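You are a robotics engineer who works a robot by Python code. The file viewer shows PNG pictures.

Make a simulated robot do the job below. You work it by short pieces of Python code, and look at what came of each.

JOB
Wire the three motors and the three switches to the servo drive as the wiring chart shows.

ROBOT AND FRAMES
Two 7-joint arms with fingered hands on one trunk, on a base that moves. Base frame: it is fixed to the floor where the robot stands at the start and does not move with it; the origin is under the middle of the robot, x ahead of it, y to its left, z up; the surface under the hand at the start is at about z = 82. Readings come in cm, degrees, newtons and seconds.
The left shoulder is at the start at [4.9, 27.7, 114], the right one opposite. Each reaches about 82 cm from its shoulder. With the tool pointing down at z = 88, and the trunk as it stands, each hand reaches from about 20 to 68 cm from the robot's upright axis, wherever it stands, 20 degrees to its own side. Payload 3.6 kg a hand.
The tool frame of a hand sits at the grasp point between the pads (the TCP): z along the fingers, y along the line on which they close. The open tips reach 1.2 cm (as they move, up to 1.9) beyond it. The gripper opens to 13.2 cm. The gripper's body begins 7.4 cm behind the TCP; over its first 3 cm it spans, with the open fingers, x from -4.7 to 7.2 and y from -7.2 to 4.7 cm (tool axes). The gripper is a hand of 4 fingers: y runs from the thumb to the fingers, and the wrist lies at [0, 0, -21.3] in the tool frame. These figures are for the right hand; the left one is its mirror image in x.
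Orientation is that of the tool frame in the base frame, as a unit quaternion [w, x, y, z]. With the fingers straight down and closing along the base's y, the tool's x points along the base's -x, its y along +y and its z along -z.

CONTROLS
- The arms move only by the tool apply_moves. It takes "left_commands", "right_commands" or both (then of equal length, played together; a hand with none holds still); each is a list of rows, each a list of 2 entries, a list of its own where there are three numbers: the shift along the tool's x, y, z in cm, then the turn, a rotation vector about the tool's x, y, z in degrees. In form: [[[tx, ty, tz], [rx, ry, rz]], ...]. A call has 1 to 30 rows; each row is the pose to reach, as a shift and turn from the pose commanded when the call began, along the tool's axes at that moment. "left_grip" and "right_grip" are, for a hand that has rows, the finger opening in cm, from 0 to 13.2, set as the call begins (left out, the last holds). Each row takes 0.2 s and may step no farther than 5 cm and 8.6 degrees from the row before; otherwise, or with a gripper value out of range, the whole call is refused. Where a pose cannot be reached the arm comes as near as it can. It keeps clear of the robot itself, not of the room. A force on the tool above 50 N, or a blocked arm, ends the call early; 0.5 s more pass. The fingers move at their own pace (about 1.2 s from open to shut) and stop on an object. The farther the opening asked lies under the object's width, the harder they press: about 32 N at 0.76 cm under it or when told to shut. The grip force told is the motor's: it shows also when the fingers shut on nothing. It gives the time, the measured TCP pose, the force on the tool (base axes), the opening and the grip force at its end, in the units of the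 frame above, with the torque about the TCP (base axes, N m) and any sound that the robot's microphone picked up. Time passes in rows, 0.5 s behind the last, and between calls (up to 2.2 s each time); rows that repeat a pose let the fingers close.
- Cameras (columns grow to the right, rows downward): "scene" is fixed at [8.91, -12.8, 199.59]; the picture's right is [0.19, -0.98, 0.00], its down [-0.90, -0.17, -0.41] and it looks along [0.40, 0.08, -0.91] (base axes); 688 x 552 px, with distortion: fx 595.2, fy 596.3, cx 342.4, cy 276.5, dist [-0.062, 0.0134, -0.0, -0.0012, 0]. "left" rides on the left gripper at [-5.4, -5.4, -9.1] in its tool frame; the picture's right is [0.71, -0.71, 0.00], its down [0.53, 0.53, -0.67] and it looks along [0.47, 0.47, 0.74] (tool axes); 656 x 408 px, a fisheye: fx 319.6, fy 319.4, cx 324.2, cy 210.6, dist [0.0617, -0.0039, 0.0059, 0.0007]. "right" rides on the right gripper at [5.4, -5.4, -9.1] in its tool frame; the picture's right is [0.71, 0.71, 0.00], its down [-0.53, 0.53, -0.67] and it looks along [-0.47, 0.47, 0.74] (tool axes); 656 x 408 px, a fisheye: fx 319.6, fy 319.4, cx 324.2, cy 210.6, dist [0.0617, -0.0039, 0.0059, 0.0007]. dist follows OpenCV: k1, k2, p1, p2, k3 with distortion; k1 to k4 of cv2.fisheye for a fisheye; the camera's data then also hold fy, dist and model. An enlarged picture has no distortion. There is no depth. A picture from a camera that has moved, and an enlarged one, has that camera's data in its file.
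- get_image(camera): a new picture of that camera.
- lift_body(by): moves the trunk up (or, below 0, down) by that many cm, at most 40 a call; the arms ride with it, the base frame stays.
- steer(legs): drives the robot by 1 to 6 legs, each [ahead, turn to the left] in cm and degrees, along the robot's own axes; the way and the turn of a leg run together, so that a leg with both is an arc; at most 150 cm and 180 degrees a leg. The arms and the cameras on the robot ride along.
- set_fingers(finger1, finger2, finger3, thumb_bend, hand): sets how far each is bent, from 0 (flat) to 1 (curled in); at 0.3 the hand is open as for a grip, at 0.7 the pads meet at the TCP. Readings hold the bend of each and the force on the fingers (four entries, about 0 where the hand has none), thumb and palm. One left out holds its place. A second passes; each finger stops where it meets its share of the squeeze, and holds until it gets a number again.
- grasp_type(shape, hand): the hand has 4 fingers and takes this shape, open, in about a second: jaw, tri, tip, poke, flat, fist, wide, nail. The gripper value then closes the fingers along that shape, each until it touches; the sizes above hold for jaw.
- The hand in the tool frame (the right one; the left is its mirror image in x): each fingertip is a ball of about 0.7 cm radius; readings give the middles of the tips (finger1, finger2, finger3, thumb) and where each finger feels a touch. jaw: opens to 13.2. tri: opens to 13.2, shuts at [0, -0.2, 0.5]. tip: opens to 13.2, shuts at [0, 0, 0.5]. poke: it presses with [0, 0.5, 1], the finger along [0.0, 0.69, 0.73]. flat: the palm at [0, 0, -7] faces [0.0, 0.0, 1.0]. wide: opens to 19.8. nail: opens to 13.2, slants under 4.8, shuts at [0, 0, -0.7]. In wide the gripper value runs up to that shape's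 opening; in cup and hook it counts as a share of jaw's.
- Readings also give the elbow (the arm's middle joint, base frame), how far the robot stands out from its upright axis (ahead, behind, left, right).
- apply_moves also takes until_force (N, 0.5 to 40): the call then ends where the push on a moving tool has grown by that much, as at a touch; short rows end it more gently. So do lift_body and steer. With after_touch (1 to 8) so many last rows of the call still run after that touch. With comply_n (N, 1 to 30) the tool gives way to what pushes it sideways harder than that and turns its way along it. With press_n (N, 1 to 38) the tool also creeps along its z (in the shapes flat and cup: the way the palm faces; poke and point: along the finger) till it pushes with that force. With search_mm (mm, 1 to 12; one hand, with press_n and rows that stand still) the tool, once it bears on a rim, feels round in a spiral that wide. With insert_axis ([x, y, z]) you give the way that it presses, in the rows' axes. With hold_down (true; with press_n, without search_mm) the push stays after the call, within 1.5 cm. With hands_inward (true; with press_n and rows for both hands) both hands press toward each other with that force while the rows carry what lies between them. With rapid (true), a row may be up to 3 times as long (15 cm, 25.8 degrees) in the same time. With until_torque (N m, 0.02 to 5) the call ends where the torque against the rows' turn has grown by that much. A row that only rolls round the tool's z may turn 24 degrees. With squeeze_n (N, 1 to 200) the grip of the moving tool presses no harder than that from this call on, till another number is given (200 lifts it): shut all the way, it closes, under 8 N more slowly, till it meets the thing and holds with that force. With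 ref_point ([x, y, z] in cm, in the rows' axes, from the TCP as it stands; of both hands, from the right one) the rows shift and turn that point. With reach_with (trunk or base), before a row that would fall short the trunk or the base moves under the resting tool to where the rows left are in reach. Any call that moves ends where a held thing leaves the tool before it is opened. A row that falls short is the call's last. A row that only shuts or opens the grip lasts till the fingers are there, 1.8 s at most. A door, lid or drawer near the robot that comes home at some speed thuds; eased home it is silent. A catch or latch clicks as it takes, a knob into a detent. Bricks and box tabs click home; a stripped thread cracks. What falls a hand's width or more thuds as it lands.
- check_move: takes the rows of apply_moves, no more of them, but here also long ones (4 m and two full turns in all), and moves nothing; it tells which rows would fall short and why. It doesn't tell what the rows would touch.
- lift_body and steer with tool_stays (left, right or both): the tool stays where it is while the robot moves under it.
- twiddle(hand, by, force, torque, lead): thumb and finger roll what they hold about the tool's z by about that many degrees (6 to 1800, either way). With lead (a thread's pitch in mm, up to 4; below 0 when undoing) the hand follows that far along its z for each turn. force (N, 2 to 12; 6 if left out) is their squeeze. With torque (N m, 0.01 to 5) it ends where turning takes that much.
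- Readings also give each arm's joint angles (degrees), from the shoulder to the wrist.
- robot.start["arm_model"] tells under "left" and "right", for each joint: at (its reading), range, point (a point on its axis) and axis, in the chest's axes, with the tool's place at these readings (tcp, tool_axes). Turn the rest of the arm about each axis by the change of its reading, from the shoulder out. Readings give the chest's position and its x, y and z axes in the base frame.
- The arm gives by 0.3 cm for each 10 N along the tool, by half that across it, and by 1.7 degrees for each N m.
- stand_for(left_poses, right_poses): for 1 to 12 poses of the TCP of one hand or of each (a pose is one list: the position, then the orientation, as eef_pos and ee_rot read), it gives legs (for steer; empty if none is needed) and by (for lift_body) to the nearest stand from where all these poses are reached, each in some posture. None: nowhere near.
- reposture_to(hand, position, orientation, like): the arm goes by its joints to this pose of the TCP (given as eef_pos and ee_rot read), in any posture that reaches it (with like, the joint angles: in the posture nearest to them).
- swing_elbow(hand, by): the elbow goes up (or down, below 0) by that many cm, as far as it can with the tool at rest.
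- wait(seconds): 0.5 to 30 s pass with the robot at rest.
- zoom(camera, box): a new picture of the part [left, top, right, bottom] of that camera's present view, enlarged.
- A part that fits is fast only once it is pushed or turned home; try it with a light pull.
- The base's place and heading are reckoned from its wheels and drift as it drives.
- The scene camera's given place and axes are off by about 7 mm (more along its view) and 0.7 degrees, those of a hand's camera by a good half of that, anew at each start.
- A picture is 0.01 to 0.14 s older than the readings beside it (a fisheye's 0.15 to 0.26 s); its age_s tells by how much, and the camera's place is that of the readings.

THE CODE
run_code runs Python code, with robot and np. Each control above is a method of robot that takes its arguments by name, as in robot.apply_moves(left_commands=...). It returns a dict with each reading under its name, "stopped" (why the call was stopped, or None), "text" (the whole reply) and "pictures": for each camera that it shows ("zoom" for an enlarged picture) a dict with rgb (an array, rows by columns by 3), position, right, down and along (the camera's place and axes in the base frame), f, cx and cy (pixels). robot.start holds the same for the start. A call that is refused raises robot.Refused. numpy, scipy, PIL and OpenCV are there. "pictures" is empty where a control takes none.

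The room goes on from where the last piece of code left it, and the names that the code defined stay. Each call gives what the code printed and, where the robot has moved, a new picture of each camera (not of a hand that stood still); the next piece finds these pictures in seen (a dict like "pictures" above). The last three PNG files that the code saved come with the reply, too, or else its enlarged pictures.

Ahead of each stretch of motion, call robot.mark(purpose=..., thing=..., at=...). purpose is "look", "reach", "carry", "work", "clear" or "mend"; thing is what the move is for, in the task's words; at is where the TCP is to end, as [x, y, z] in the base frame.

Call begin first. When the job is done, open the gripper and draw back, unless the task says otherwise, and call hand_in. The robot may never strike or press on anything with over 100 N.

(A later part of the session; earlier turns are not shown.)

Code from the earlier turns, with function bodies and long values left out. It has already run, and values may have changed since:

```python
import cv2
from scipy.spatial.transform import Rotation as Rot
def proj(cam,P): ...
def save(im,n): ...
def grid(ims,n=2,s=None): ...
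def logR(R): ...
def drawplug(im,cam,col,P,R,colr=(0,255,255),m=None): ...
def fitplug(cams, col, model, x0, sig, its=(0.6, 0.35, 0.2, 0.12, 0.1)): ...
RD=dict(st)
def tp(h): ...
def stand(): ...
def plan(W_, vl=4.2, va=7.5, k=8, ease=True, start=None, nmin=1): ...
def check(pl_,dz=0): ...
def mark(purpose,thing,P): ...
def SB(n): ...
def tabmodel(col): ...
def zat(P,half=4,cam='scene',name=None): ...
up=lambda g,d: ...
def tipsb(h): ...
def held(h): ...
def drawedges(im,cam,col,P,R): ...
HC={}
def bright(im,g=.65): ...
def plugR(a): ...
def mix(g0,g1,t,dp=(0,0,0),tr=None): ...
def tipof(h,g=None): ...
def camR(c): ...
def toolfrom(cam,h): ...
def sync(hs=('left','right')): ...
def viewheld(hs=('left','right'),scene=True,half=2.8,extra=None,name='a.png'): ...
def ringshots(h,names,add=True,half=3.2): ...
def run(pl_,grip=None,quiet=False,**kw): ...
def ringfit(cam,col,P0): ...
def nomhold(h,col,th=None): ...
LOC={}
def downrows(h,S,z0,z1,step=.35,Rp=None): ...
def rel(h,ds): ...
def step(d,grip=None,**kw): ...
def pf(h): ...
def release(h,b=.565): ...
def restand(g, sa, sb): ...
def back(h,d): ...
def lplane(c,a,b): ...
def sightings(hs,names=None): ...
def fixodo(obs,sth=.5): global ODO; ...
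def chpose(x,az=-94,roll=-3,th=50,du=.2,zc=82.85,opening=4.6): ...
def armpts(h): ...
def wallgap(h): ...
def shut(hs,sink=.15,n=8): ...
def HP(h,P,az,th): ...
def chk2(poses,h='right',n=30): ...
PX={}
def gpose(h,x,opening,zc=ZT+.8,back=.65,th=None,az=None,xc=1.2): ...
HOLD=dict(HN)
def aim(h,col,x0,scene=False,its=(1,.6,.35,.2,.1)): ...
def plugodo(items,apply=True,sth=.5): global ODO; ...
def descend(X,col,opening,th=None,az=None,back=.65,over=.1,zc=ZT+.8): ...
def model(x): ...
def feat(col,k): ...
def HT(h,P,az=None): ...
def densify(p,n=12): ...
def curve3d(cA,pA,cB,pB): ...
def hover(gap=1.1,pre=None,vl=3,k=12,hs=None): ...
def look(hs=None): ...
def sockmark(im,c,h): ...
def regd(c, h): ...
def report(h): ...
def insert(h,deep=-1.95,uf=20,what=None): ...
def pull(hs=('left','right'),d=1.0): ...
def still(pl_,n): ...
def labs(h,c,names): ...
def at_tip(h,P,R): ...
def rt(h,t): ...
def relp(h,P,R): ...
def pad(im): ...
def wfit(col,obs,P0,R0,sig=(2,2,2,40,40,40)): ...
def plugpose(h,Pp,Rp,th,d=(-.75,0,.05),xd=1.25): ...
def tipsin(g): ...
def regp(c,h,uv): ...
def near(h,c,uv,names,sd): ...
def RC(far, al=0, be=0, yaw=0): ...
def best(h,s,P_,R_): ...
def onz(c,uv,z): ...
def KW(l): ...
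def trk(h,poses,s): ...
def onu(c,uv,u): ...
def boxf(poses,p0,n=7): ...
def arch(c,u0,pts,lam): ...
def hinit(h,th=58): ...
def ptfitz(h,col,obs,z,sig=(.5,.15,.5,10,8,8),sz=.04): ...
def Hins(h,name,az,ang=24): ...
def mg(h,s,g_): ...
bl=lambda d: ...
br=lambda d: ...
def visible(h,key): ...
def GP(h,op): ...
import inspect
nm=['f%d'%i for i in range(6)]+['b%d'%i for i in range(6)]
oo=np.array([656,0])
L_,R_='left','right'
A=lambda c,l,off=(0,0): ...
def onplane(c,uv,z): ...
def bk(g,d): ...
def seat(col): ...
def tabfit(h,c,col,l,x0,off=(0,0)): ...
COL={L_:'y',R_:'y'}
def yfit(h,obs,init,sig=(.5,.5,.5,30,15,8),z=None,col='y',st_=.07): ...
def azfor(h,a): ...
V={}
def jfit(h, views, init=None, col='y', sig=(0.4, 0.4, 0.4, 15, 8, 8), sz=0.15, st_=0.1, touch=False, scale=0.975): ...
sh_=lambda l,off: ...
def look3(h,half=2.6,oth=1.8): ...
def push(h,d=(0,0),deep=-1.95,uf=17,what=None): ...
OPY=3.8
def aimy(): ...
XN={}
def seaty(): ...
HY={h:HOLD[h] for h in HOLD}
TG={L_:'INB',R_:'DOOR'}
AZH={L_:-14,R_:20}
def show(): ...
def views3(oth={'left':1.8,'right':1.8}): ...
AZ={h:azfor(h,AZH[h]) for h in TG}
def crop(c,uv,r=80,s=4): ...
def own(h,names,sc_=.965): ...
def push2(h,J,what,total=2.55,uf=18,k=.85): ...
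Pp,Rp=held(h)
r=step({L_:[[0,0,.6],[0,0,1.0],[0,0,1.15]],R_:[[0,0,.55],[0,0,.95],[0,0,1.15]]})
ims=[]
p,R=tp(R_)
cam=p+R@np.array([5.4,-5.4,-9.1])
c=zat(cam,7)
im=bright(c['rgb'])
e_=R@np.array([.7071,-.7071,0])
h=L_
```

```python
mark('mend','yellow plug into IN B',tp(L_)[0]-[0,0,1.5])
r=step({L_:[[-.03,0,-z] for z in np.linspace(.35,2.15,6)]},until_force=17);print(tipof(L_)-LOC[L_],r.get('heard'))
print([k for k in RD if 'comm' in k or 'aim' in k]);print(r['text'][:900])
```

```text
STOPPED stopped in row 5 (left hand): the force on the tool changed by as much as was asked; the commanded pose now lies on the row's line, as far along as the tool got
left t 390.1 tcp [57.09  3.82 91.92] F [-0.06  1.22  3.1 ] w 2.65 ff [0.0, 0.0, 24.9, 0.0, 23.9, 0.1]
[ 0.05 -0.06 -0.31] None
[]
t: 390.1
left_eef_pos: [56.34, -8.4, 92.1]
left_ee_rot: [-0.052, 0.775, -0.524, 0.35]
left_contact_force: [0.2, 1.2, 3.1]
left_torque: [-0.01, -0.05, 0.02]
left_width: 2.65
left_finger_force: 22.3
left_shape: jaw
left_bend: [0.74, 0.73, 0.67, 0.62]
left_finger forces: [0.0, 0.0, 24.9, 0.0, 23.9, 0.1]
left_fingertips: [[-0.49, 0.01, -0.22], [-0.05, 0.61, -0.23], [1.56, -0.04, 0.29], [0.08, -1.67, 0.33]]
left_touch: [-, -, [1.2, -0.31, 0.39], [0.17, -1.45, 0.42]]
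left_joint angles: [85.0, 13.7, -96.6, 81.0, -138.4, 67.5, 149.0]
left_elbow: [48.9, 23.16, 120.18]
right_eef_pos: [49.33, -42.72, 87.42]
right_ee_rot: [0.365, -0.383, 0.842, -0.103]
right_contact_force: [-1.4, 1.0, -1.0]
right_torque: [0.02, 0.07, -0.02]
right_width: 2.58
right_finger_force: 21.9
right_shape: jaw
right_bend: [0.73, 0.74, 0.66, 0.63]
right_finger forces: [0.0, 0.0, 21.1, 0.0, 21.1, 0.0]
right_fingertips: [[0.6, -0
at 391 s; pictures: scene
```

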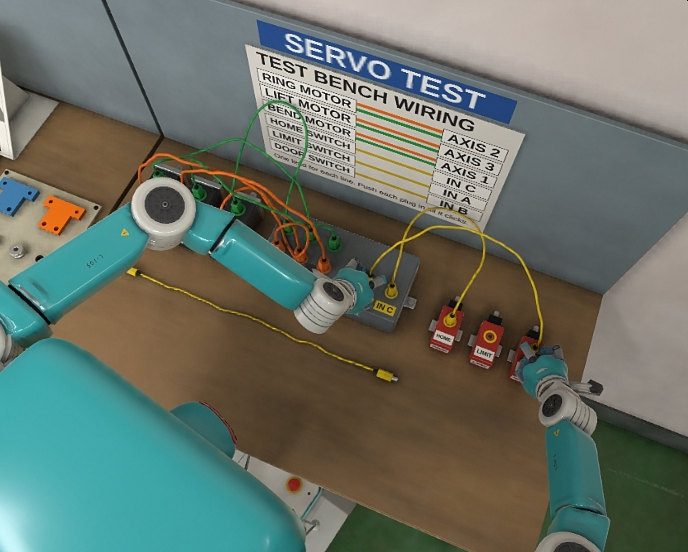

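```python
h=L_;Pp,Rp=held(h);V[h]=[zat(Pp+Rp[:,0]*.7,2.7,h),zat(Pp+Rp[:,0]*1.8,2.2,R_),zat(Pp+Rp[:,0]*.3,2.2)]
ims=[pad(bright(V[h][0]['rgb']))];CO=[]
for c,uv in[(V[h][0],(200,240)),(V[h][2],(350,245))]:
    im,o_=crop(c,uv);ims.append(np.pad(im,((0,16),(0,16),(0,0))));CO.append(o_)
save(grid(ims,3),'a.png');print(CO);f=ringfit(zat(LOC[h],2.2,h),'y',LOC[h]);print(f)
for c in (V[h][0],V[h][2]): print(labs(h,c,nm+['tip','rel','relb']),proj(c,LOC[h])[0].round())
```

```text
[(120, 160, 4), (270, 165, 4)]
(array([57.96,  3.88, 89.07]), np.float64(1.249330353160882), 36)
{'f0': [241, 388], 'f1': [191, 347], 'f2': [219, 252], 'f3': [300, 205], 'f4': [345, 253], 'f5': [315, 341], 'b0': [472, 565], 'b1': [429, 530], 'b2': [471, 427], 'b3': [556, 368], 'b4': [592, 413], 'b5': [549, 508], 'tip': [189, 242], 'rel': [609, 538], 'relb': [512, 470]} [204. 254.]
{'f0': [364, 330], 'f1': [325, 333], 'f2': [304, 303], 'f3': [320, 272], 'f4': [358, 269], 'f5': [380, 299], 'b0': [368, 280], 'b1': [329, 283], 'b2': [307, 253], 'b3': [324, 221], 'b4': [363, 218], 'b5': [385, 248], 'tip': [340, 321], 'rel': [348, 233], 'relb': [346, 250]} [338. 316.]
at 391 s; pictures: a.png
```

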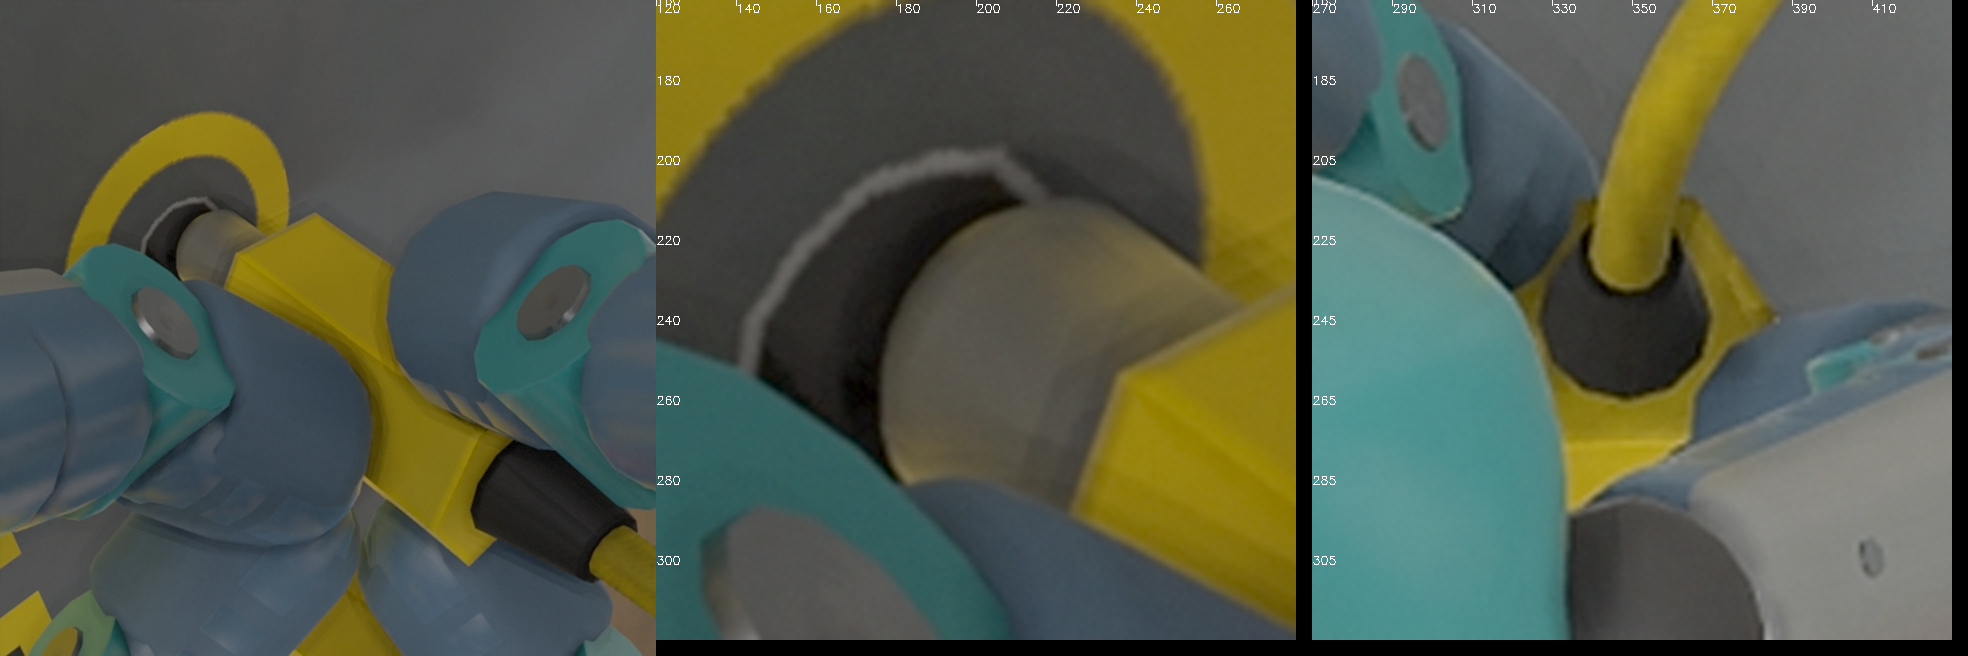

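```python
c=V[L_][0]
vL3=[(c,f[0],.025,[('f3',(314.5,212.5),.025),('f2',(235.5,253),.025),('b2',(478,428),.05),('b1',(436,530),.04),('b0',(469,565),.025),('tip',(206,247),.05)]),
     (V[L_][2],SB('INB'),.03,[('rel',(350.5,229),.04),('relb',(348.5,244),.04),('b4',(363,214),.06),('b3',(334,215),.09),('b0',(364,275),.07)])]
JL3=jfit(L_,vL3,sz=.3,touch=True);print(onplane(c,(206,247),88.85)-onplane(c,(183,245),88.85))
```

```text
left x [-0.06  0.02 -0.04  3.24 -0.4  -1.26  0.97] ring [-0.07 -0.09 -0.11] shifts [0.1  0.08 0.05] 
  res [[0.01, 0.01, 0.02, 0.02, 0.01, 0.05, 'ring 0.01'], [0.02, 0.03, 0.06, 0.14, 0.07, 'ring 0.01']] 
  tip-ring [ 0.19 -0.04 -0.02] sd [0.05 0.07 0.03] axis [ 0.03  0.02 -1.  ] off axis 40.1 tips [[-0.35, 0.32, 1.52], [-0.32, 1.03, 1.3], [-0.99, 0.97, -0.38], [-0.9, -1.07, 0.44]]
[ 0.24 -0.18  0.  ]
at 391 s; pictures: none, as the robot has not moved
```

```python
h=L_;HOLD[h],LOC[h]=JL3;AZ[h]=azfor(h,AZH[h]);cur=tp(h);tgt=downrows(h,LOC[h]+[-.03,.04,0],.3,.3,Rp=plugR(AZ[h]))[0];print('move',tgt[0]-cur[0],np.degrees(logR(tgt[1]@cur[1].T)))
mark('mend','yellow plug into IN B',tgt[0]-[0,0,1.6])
r=run({h:[up(cur,.35),up(tgt,.05)]});z0=tp(h)[0][2]
r=step({h:[[0,0,-z] for z in(.3,.6,.9,1.1)]},until_force=4);print(tipof(h)-LOC[h],r.get('heard'),tp(h)[0][2]-z0)
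Pp,Rp=held(h);save(bright(zat(Pp+Rp[:,0]*.7,2.7,h)['rgb']),'a.png')
```

```text
move [-0.13  0.11  0.35] [-1.3   1.71  1.8 ]
left_touch [None, None, [1.22, -0.28, 0.4], [0.13, -1.32, 0.44]]
right_touch [None, None, [-1.35, -0.16, 0.41], [-0.18, -1.19, 0.21]]
left t 391.4 tcp [56.99  4.05 92.07] F [0.23 0.36 0.1 ] w 2.65 ff [0.0, 0.1, 25.5, 0.0, 24.4, 0.0] q [85, 14, -95, 81, -137, 68, 150] err [ 0.03  0.12 -0.25] [-0.09  0.46  0.  ]
STOPPED stopped in row 4 (left hand): the force on the tool changed by as much as was asked; the commanded pose now lies on the row's line, as far along as the tool got
left t 392.8 tcp [56.9   4.   91.41] F [-0.07 -0.63 -2.2 ] w 2.64 ff [0.0, 0.0, 25.5, 0.0, 24.4, 0.1]
[-0.12  0.11 -0.58] None -0.6658487477840538
at 393 s; pictures: scene, left, a.png
```

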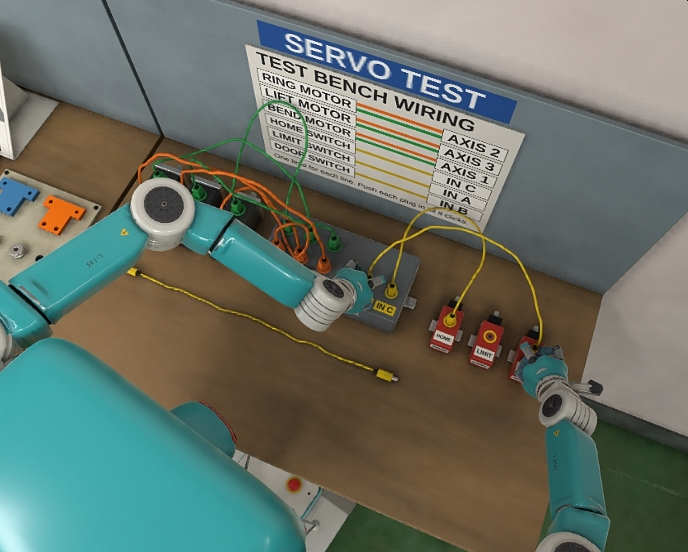

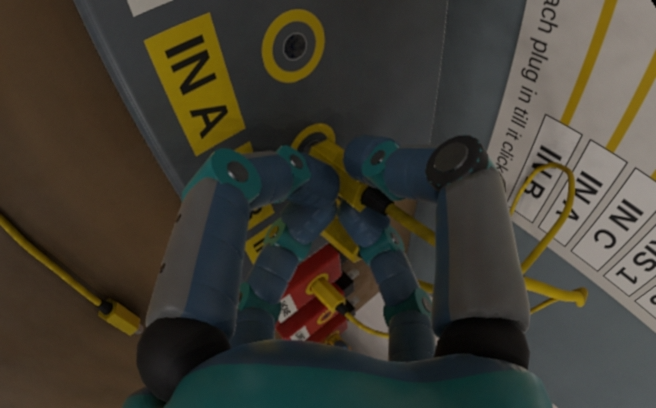

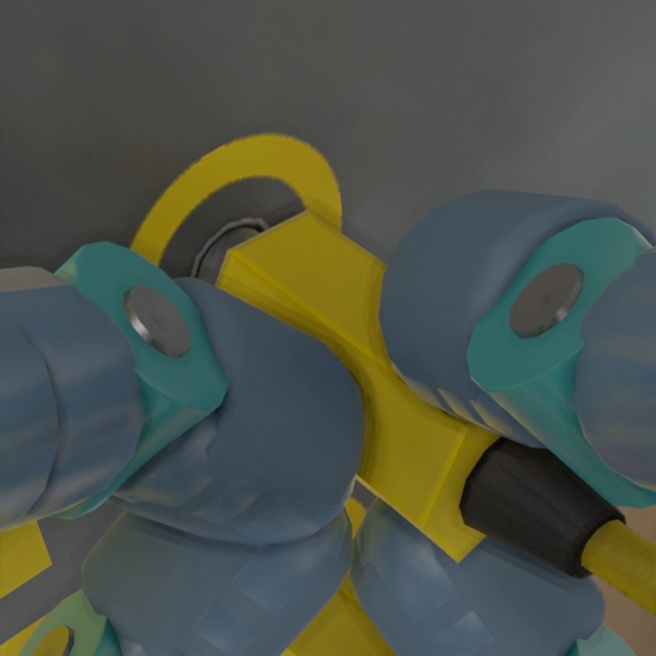

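```python
mark('work','yellow plug into IN B',tp(h)[0]-[0,0,1.4])
r=step({h:[[0,0,-z] for z in(.4,.8,1.15,1.45)]},until_force=19);print(tipof(h)-LOC[h],r.get('heard'))
if r.get('heard')=='snap' and not r['stopped']:
    F=RD['left_contact_force'][2];d=(F+4)/18.5;print('pull',d)
    mark('work','light pull on the plug',tp(h)[0])
    r=step({h:[[0,0,.6*d],[0,0,.9*d],[0,0,d]]});print(tipof(h)-LOC[h],r.get('heard'))
Pp,Rp=held(h);save(bright(zat(Pp+Rp[:,0]*.7,2.7,h)['rgb']),'a.png')
```

```text
heard snap
left t 394.1 tcp [56.92  3.84 90.73] F [-0.31  0.96 10.4 ] w 2.65 ff [0.1, 0.1, 23.9, 0.0, 22.2, 0.1]
[-0.06 -0.06 -1.23] snap
pull 0.7783783783783784
left t 395.2 tcp [56.98  3.9  90.76] F [ 1.22  0.06 -3.3 ] w 2.64 ff [0.1, 0.0, 24.9, 0.0, 23.2, 0.0]
[-0.05  0.01 -1.22] None
at 395 s; pictures: scene, left, a.png
```

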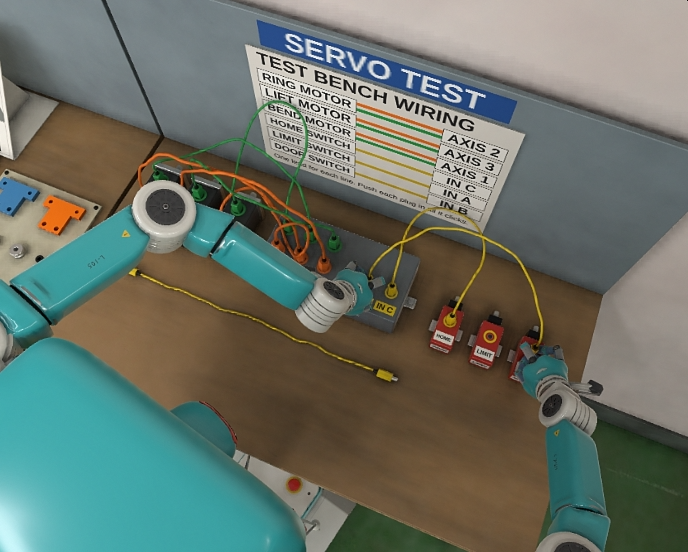

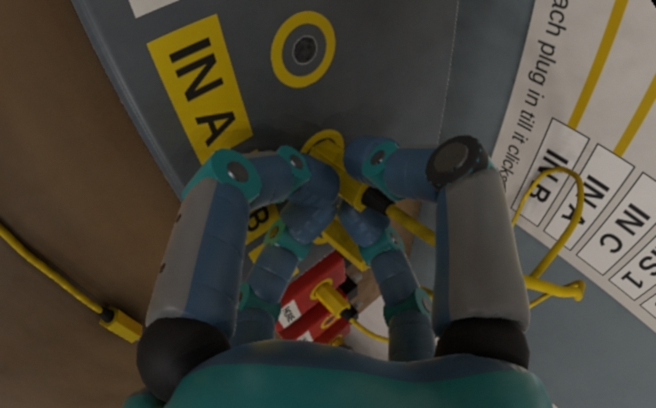

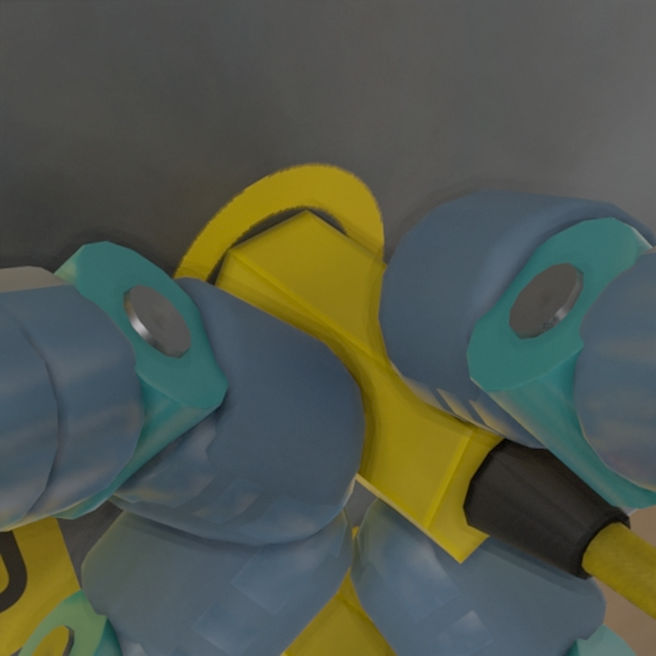

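```python
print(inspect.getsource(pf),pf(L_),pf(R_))
X={L_:np.array([43.76,53.15,90.3])+[-.2,.3,0],R_:PX[('Y1',1)]+[-.15,.03,0]};AZP={L_:81.5,R_:-79.5}
G={h:GP(h,OPY) for h in X};s0={h:tp(h) for h in X}
def mkW():
    s0={h:tp(h) for h in X}
    return {L_:[bk(s0[L_],4.5),(np.array([46,13,96.5]),mix(s0[L_],G[L_],.17)[1]),(np.array([42.5,40,95.5]),mix(s0[L_],G[L_],.8)[1]),up(G[L_],6.8)],
            R_:[bk(s0[R_],4.5),(np.array([48,-28,93.]),mix(s0[R_],G[R_],.2)[1]),(np.array([43.5,-13,93.5]),mix(s0[R_],G[R_],.8)[1]),up(G[R_],6.8)]}
pl_=plan(mkW());print(len(pl_[L_]),check(pl_))
for h in X:
    print(h,trk(h,pl_[h][::2]+[G[h]],stand()),G[h][0]);sg=-1 if h==L_ else 1
    print(np.array([np.r_[p,p+R@np.array([7.6*sg,-7.6,-11.3])] for p,R in pl_[h][::2]+[up(G[h],-.75)]]).round(1))
```

```text
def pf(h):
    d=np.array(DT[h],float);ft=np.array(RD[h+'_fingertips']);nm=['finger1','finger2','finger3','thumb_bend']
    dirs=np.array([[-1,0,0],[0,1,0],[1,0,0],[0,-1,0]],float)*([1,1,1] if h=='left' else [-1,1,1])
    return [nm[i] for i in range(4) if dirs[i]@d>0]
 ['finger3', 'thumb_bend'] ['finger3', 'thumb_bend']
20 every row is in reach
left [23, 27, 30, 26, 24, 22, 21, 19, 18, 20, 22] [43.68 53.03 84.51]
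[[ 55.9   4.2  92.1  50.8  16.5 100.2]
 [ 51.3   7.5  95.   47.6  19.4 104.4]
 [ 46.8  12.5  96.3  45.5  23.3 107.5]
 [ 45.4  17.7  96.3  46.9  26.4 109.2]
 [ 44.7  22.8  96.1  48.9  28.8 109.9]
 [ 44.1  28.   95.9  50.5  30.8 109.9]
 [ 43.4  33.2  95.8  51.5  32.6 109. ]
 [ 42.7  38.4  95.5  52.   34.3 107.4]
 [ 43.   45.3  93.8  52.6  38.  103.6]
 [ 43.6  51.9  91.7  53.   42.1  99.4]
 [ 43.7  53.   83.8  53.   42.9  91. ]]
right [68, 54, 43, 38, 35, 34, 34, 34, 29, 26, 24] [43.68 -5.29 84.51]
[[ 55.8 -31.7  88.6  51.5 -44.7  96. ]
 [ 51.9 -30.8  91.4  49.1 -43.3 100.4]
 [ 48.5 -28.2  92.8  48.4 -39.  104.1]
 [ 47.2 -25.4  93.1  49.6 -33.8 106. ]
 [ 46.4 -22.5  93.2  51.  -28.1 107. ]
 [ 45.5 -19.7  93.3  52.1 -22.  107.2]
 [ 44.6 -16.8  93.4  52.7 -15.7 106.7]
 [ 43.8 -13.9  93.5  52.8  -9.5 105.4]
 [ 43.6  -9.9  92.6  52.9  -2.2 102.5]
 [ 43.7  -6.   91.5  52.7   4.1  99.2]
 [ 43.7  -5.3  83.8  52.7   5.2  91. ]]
at 395 s; pictures: scene
```

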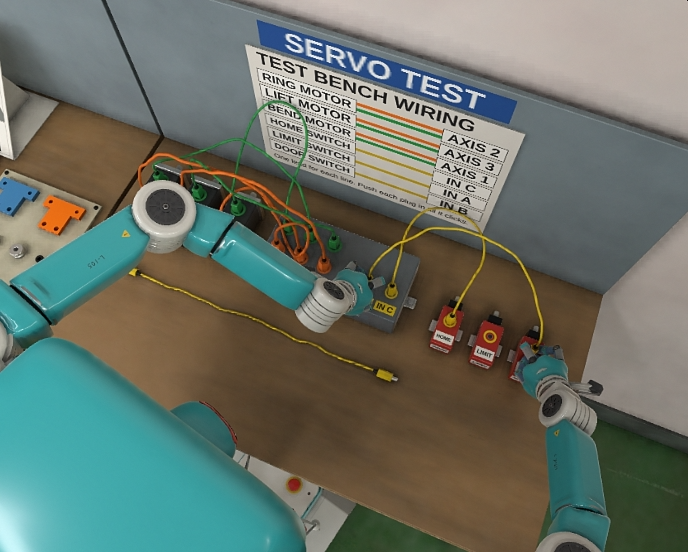

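```python
mark('clear','yellow lead in IN B and DOOR; on to the last lead',up(G[L_],6.8)[0])
release(L_);release(R_)
Wp=mkW();Wp[L_][2]=(np.array([41.5,40,95.5]),Wp[L_][2][1]);Wp[R_][2]=(np.array([42.8,-13,93.5]),Wp[R_][2][1])
pl_=plan(Wp);c=check(pl_);print(c)
ok=all(max(RD[h+'_finger forces'])<4 for h in X)
if c.startswith('every') and ok:
    r=run(pl_);aimy()
```

```text
left released t 396.5 None [0.74, 0.73, 0.56, 0.56] [0.0, 0.0, 0.1, 0.1, 0.1, 0.1] [-0.49 -0.1  -0.6 ] None
right released t 398.2 None [0.72, 0.72, 0.56, 0.56] [0.0, 0.1, 0.1, 0.0, 0.0, 0.1] [-0.65  0.17 -0.1 ] None
every row is in reach
left t 402.7 tcp [43.76 53.22 91.09] F [-0.48 -0.61 -0.9 ] w 1.55 ff [0.0, 0.0, 0.0, 0.0, 0.0, 0.1] q [89, 55, -128, 122, -111, 91, 49] err [ 0.08  0.19 -0.22] [ 0.03 -0.08 -0.03]
right t 402.7 tcp [43.69 -5.34 91.38] F [-0.84 -0.38 -0.7 ] w 1.57 ff [0.1, 0.1, 0.1, 0.0, 0.0, 0.1] q [98, 8, -118, 86, -96, 92, 31] err [ 0.01 -0.05  0.07] [ 0.1  -0.34  0.04]
left [43.79 53.22 89.95] [ 0.23 -0.23 -0.35] 17 0.004 [0.01 0.03 0.46]
right [ 43.44  -5.79 -90.14] [-0.1  -0.07 -0.06] 19 0.004 [0.01 0.02 0.38]
at 403 s; pictures: scene, right, left, a.png
```

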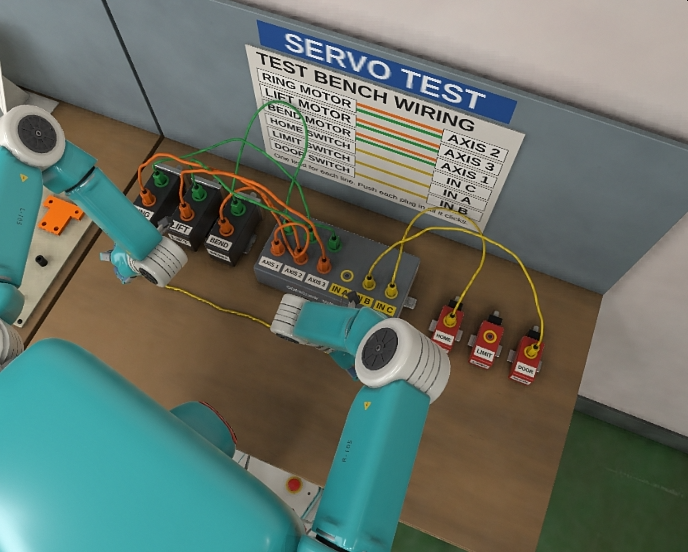

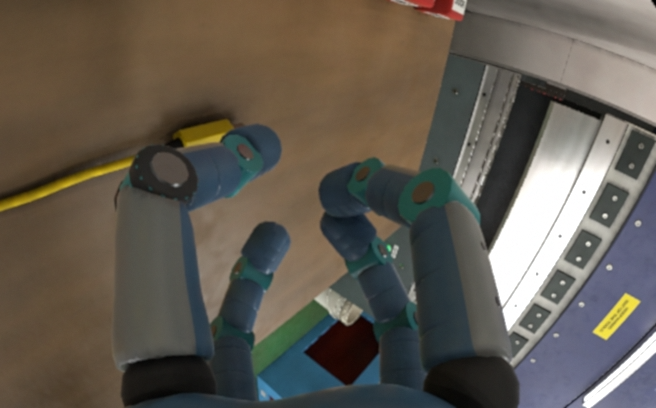

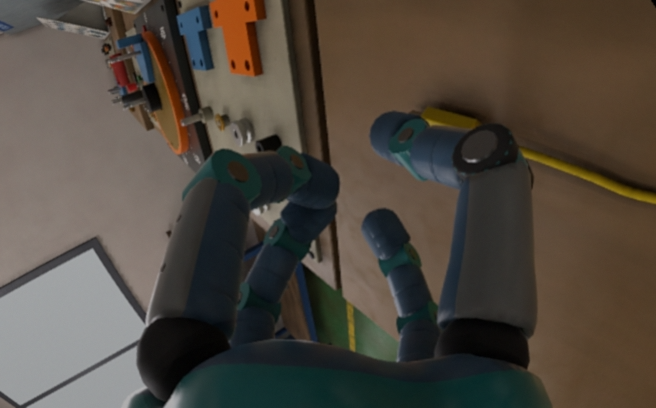

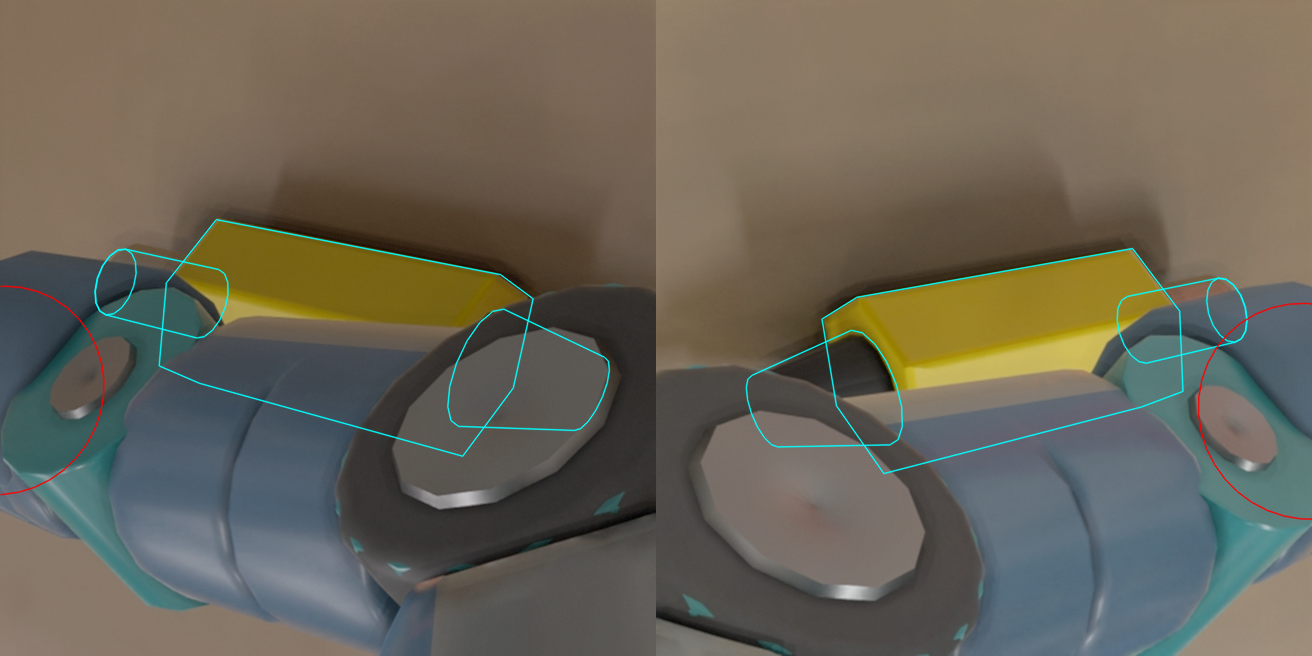

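```python
X={L_:XN[L_]+[-.1,.08,0],R_:XN[R_]+[.08,0,0]};BK={h:.72 for h in X}
G={h:GP(h,OPY) for h in X};E={L_:up(G[L_],-.42),R_:up(G[R_],-.18)}
pl_=plan({h:[up(G[h],3.3),E[h]] for h in G},vl=.7,k=5);print(check(pl_))
mark('reach','plugs of the last yellow lead',E[L_][0])
r=run(pl_,grip={L_:OPY,R_:OPY},until_force=6)
seaty()
```

```text
every row is in reach
left_touch [None, None, [2.82, -0.36, 0.85], [0.42, -2.51, 1.18]]
right_touch [None, None, [-3.08, -0.39, 0.88], [-0.42, -2.68, 1.2]]
left t 406.4 tcp [43.75 52.84 84.29] F [-0.42  0.52  4.4 ] w 3.8 ff [0.0, 0.0, 2.4, 0.0, 2.6, 0.0] q [78, 49, -126, 112, -116, 89, 50] err [-0.05 -0.13  0.21] [ 0.09 -0.27  0.08]
right t 406.4 tcp [43.57 -5.52 84.49] F [0.61 0.03 1.7 ] w 3.82 ff [0.1, 0.0, 0.9, 0.1, 1.1, 0.0] q [89, 2, -123, 76, -100, 89, 30] err [-0.1  -0.08  0.16] [-0.04  0.22 -0.  ]
left tips z [82.64 82.72] along -1.16 lateral 0.02
right tips z [82.74 82.85] along -1.01 lateral -0.14
at 406 s; pictures: scene, right, left, a.png
```

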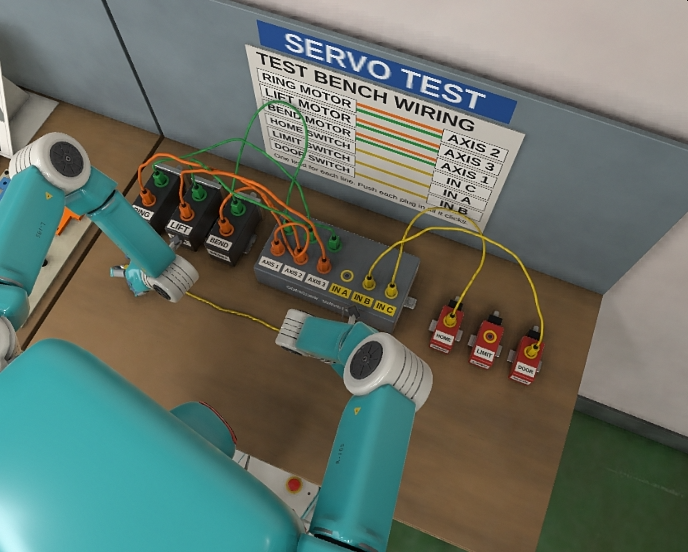

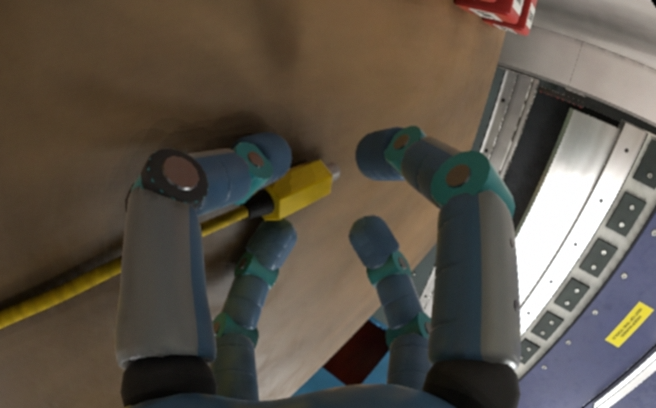

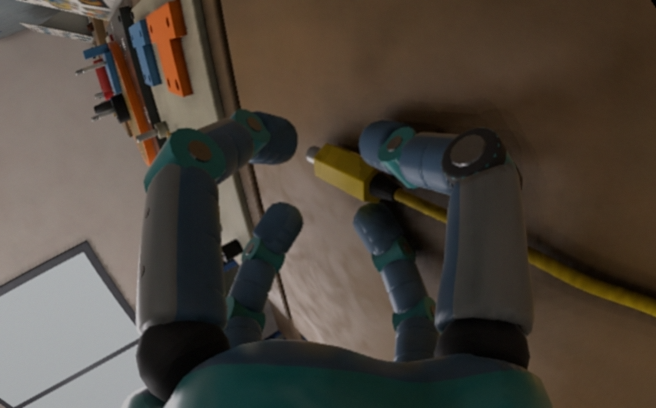

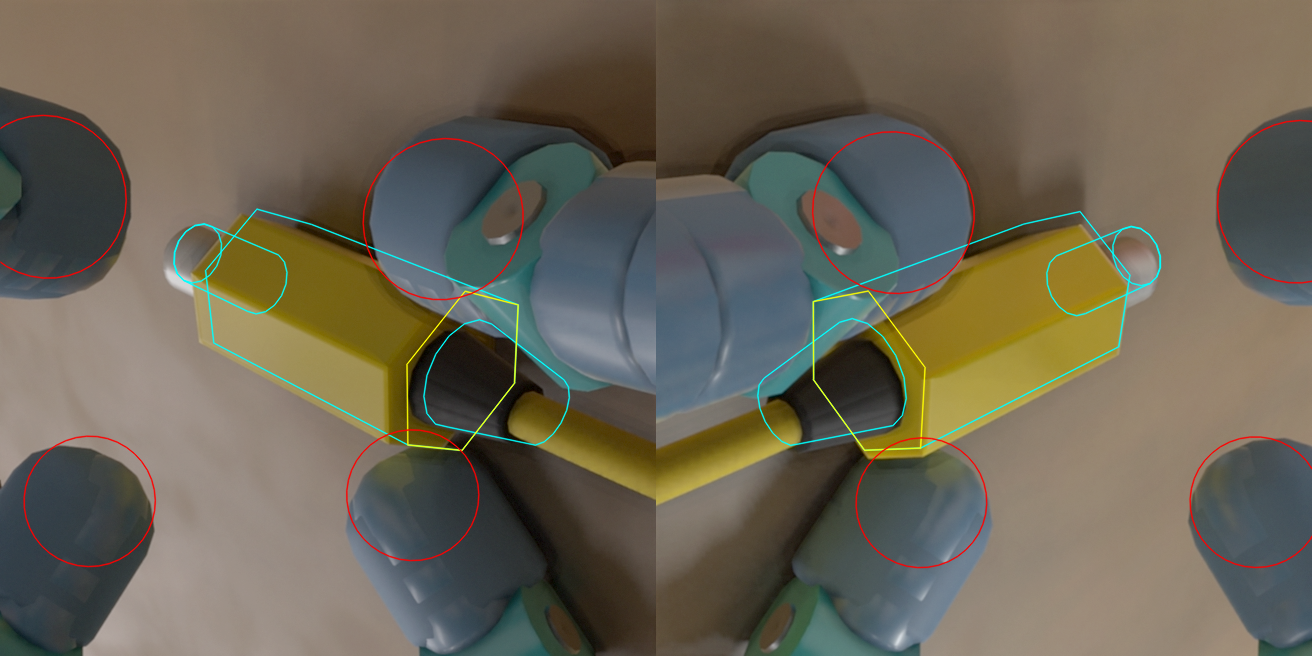

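```python
r=step({L_:np.array([[0,0,-.18],[0,0,-.35]]+[[0,0,-.44]]*5)+[-.04,.15,0],R_:np.array([[0,0,-.25],[0,0,-.45]]+[[0,0,-.56]]*5)+[0,.08,0]},grip={L_:1.0,R_:1.0},squeeze_n=22)
ims=[]
for h in COL:
    HOLD[h]=HY[h];print(h,RD[h+'_bend'],tipsb(h).round(2).tolist(),RD[h+'_touch'])
    c=zat(held(h)[0],2.2,h);HC[h]=(None,c);ims.append(bright(c['rgb']));print(h,labs(h,c,nm+['tip','rel']))
save(grid(ims),'a.png')
```

```text
left_mean force [-0.32, -0.51, 4.25]
right_mean force [-0.75, 0.4, 2.54]
left t 407.9 tcp [43.62 53.   83.79] F [ 0.32 -0.54  3.9 ] w 2.34 ff [0.0, 0.0, 26.0, 0.0, 25.4, 0.1]
right t 407.9 tcp [43.67 -5.27 83.96] F [-0.89  1.75  3.2 ] w 2.53 ff [0.0, 0.1, 19.3, 0.1, 19.2, 0.1]
left [0.73, 0.74, 0.65, 0.63] [[44.08, 53.02, 84.22], [43.29, 53.15, 84.2], [42.47, 52.8, 82.57], [44.57, 52.45, 82.83]] [None, None, [1.4, -0.29, 0.49], [0.2, -1.19, 0.28]]
left {'f0': [153, 364], 'f1': [88, 325], 'f2': [111, 209], 'f3': [201, 139], 'f4': [260, 188], 'f5': [235, 296], 'b0': [457, 556], 'b1': [403, 525], 'b2': [441, 400], 'b3': [536, 314], 'b4': [582, 359], 'b5': [542, 475], 'tip': [70, 193], 'rel': [622, 513]}
right [0.73, 0.73, 0.66, 0.63] [[44.11, -5.33, 84.48], [43.25, -5.45, 84.39], [42.43, -4.98, 82.93], [44.64, -4.69, 83.03]] [None, None, [-1.24, -0.36, 0.35], [-0.15, -1.25, 0.31]]
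right {'f0': [450, 134], 'f1': [543, 197], 'f2': [568, 314], 'f3': [502, 359], 'f4': [417, 297], 'f5': [390, 189], 'b0': [127, 302], 'b1': [225, 381], 'b2': [264, 510], 'b3': [207, 550], 'b4': [119, 473], 'b5': [79, 354], 'tip': [578, 190], 'rel': [44, 503]}
at 408 s; pictures: scene, right, left, a.png
```

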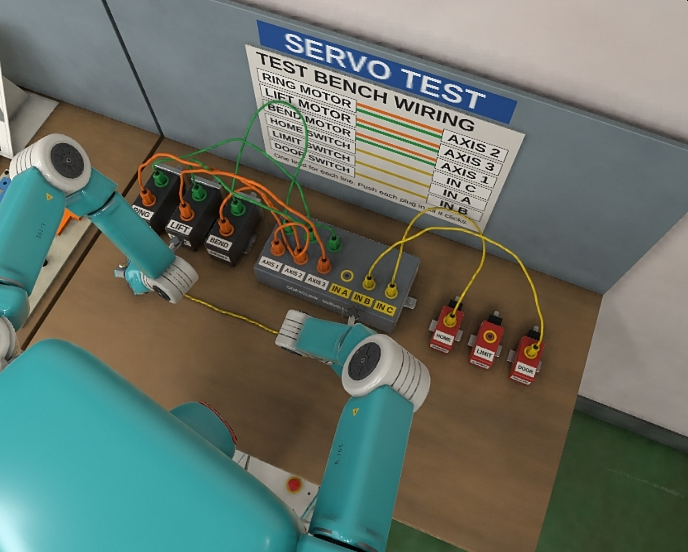

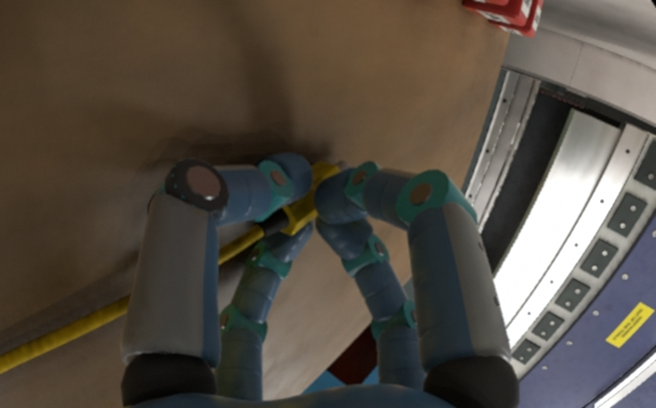

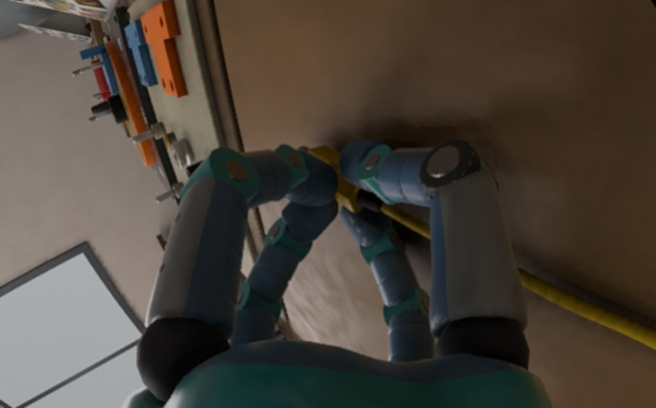

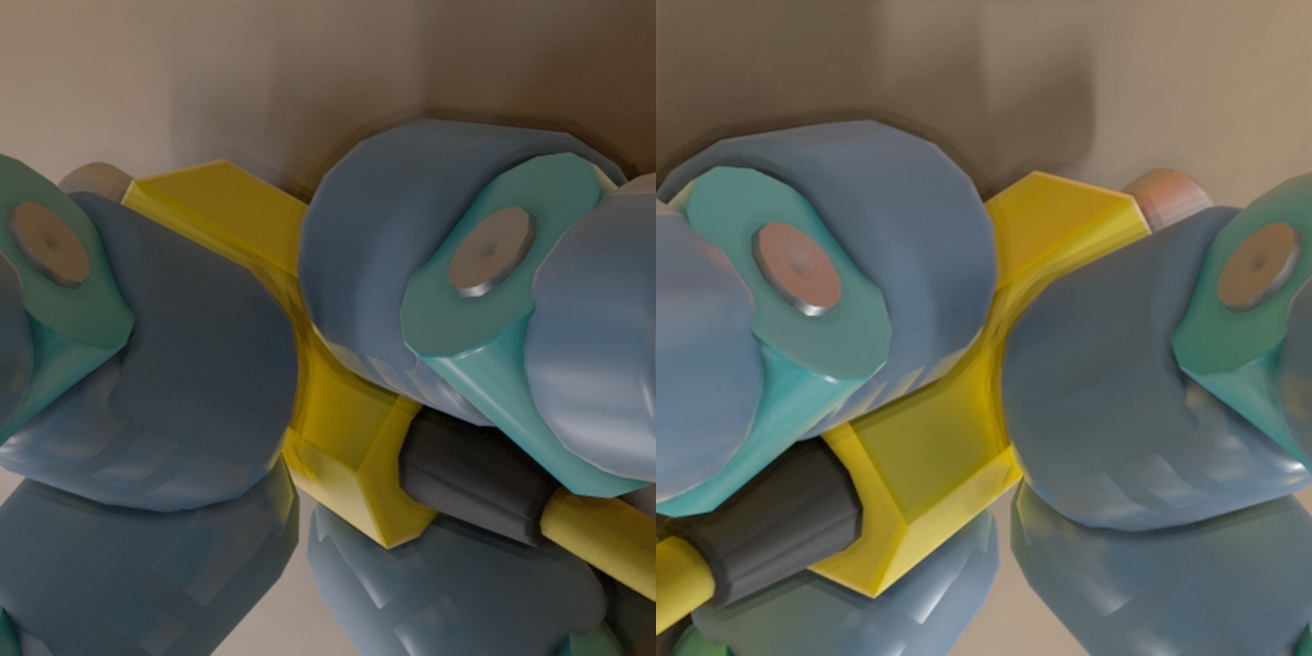

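```python
oL=A(HC[L_][1],[('f3',(224,159),.025),('f2',(133,180),.025),('b1',(358,470),.03),('b0',(387,549),.025),('b2',(402,392),.09)])
oR_=A(HC[R_][1],[('f0',(1036,170),.025),('f1',(1133,196),.025),('b2',(908,525),.03),('b3',(875,597),.025),('b1',(848,418),.09)],oo)
for h,ob,a in((L_,oL,22),(R_,oR_,-22)):
    HOLD[h]=yfit(h,ob,(HY[h][0],HY[h][1]@Rot.from_rotvec([np.radians(a),0,0]).as_matrix()))
save(grid([drawedges(bright(HC[h][1]['rgb']),HC[h][1],'y',*held(h)) for h in(L_,R_)]),'b.png')
TG={L_:'INA',R_:'LIMIT'};AZH={L_:-6,R_:22};AZ={h:azfor(h,AZH[h]) for h in TG};gi={h:HT(h,SB(TG[h])) for h in TG};g0={h:tp(h) for h in TG}
print({h:(tipof(h),held(h)[1][:,0]) for h in TG})
PRE={L_:[at_tip(L_,(43.3,54.2,88.8),rt(L_,.05)),at_tip(L_,(44.5,40,92.5),rt(L_,.5)),at_tip(L_,(48,24,94.7),rt(L_,.95)),HT(L_,(52,12.5,93.8)),HT(L_,(56.3,9,92))],
     R_:[at_tip(R_,(43.2,-9,88.8),rt(R_,.05)),at_tip(R_,(44.5,-15,92.3),rt(R_,.5)),at_tip(R_,(48,-19,93.7),rt(R_,.95)),HT(R_,(52,-21.5,91.8)),HT(R_,(56.3,-22.3,89.2))]}
g={h:HT(h,SB(TG[h])+[0,0,1.0]) for h in TG}
show()
for h in TG:
    sg=-1 if h==L_ else 1;p,R=HT(h,SB(TG[h])-[0,0,1.2]);print(h,'cam end',p+R@np.array([7.6*sg,-7.6,-11.3]),'lens',p+R@np.array([5.4*sg,-5.4,-9.1]),'knuckles',[(p+R@np.array([4.4*a,4.4*b,-2.8])).round(1).tolist() for a,b in((1,0),(0,1),(-1,0),(0,-1))])
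```

```text
left fit [ 0.2   0.1  -0.05  0.35  5.22 -0.43  0.97] sd [0.06 0.02 0.09 1.78 1.34 0.65 0.01] res [0.01, 0.01, 0.02, 0.01, 0.29] 
  hold [ 0.37 -0.19  1.05] off axis 40.1 tips [[-0.49, 0.45, 1.45], [-0.44, 1.06, 0.93], [-0.87, 0.64, -0.83], [-1.02, -0.85, 0.72]]
right fit [-0.41 -0.11  0.07  4.87  3.48  3.4   0.98] sd [0.06 0.02 0.09 1.78 1.43 0.7  0.01] res [0.01, 0.01, 0.01, 0.01, 0.13] 
  hold [-0.53 -0.36  0.71] off axis 37.9 tips [[-0.08, -0.48, 1.47], [-0.07, -1.11, 0.86], [-0.6, -0.77, -0.75], [-0.58, 0.91, 0.71]]
{'left': (array([43.83, 56.26, 82.81]), array([0.1, 1. , 0. ])), 'right': (array([43.95, -8.1 , 82.92]), array([ 0.14, -0.99, -0.04]))}
25 every row is in reach
0 [43.3 50.6 84.2] [43.1 -3.1 84.5] 53.8 84.1 84.2 camL [50.1 44.7 91.2]
2 [43.3 48.4 89. ] [42.9 -4.1 89.2] 52.6 88.5 88.5 camL [50.  43.6 96.8]
4 [44.  45.  91.2] [43.6 -6.  91.3] 51.0 89.9 89.8 camL [ 50.2  42.4 100.4]
6 [44.8 41.5 93.1] [44.3 -8.  93.1] 49.5 90.9 90.7 camL [ 49.9  41.3 103.2]
8 [45.5 38.1 95. ] [ 45.  -10.2  94.9] 48.3 91.9 91.7 camL [ 49.1  40.3 105.5]
10 [46.2 34.7 96.5] [ 45.8 -12.2  96.3] 46.9 92.7 92.4 camL [ 48.1  39.1 106.9]
12 [46.9 31.2 97.6] [ 46.6 -14.1  97.2] 45.3 93.2 92.7 camL [ 46.8  37.3 107.3]
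14 [47.6 27.7 98.7] [ 47.4 -16.2  98. ] 43.9 93.8 93.1 camL [ 45.3  35.2 107.1]
16 [48.2 24.2 99.6] [ 48.1 -18.2  98.7] 42.4 94.5 93.5 camL [ 44.   32.4 106.3]
18 [49.8 19.  99.5] [ 49.8 -19.8  98.1] 38.8 94.3 92.9 camL [ 44.8  27.3 105.4]
20 [52.  13.3 98.9] [ 52.  -21.3  97. ] 34.6 93.7 91.8 camL [ 46.6  21.7 104.4]
22 [56.1  9.5 97. ] [ 56.1 -22.2  94.3] 31.8 91.8 89.1 camL [ 50.5  17.9 102.4]
24 [58.1  8.6 95.2] [ 58.2 -22.4  92.2] 31.1 90.0 87.0 camL [ 52.6  17.  100.6]
left [22, 21, 18, 15, 13, 11, 9, 9, 10, 18, 22, 24, 25]
right [25, 27, 32, 36, 33, 30, 28, 28, 29, 33, 40, 52, 59]
54.0346731336491
left cam end [ 51.72  20.19 100.2 ] lens [52.62 16.97 98.36] knuckles [[57.2, 5.5, 95.0], [52.6, 6.5, 91.0], [53.6, 12.6, 91.3], [58.2, 11.6, 95.3]]
right cam end [ 55.54 -35.25  97.05] lens [ 55.47 -31.93  95.18] knuckles [[54.9, -27.5, 88.1], [52.3, -21.9, 87.9], [56.7, -19.6, 91.7], [59.3, -25.3, 91.9]]
at 408 s; pictures: scene, b.png
```

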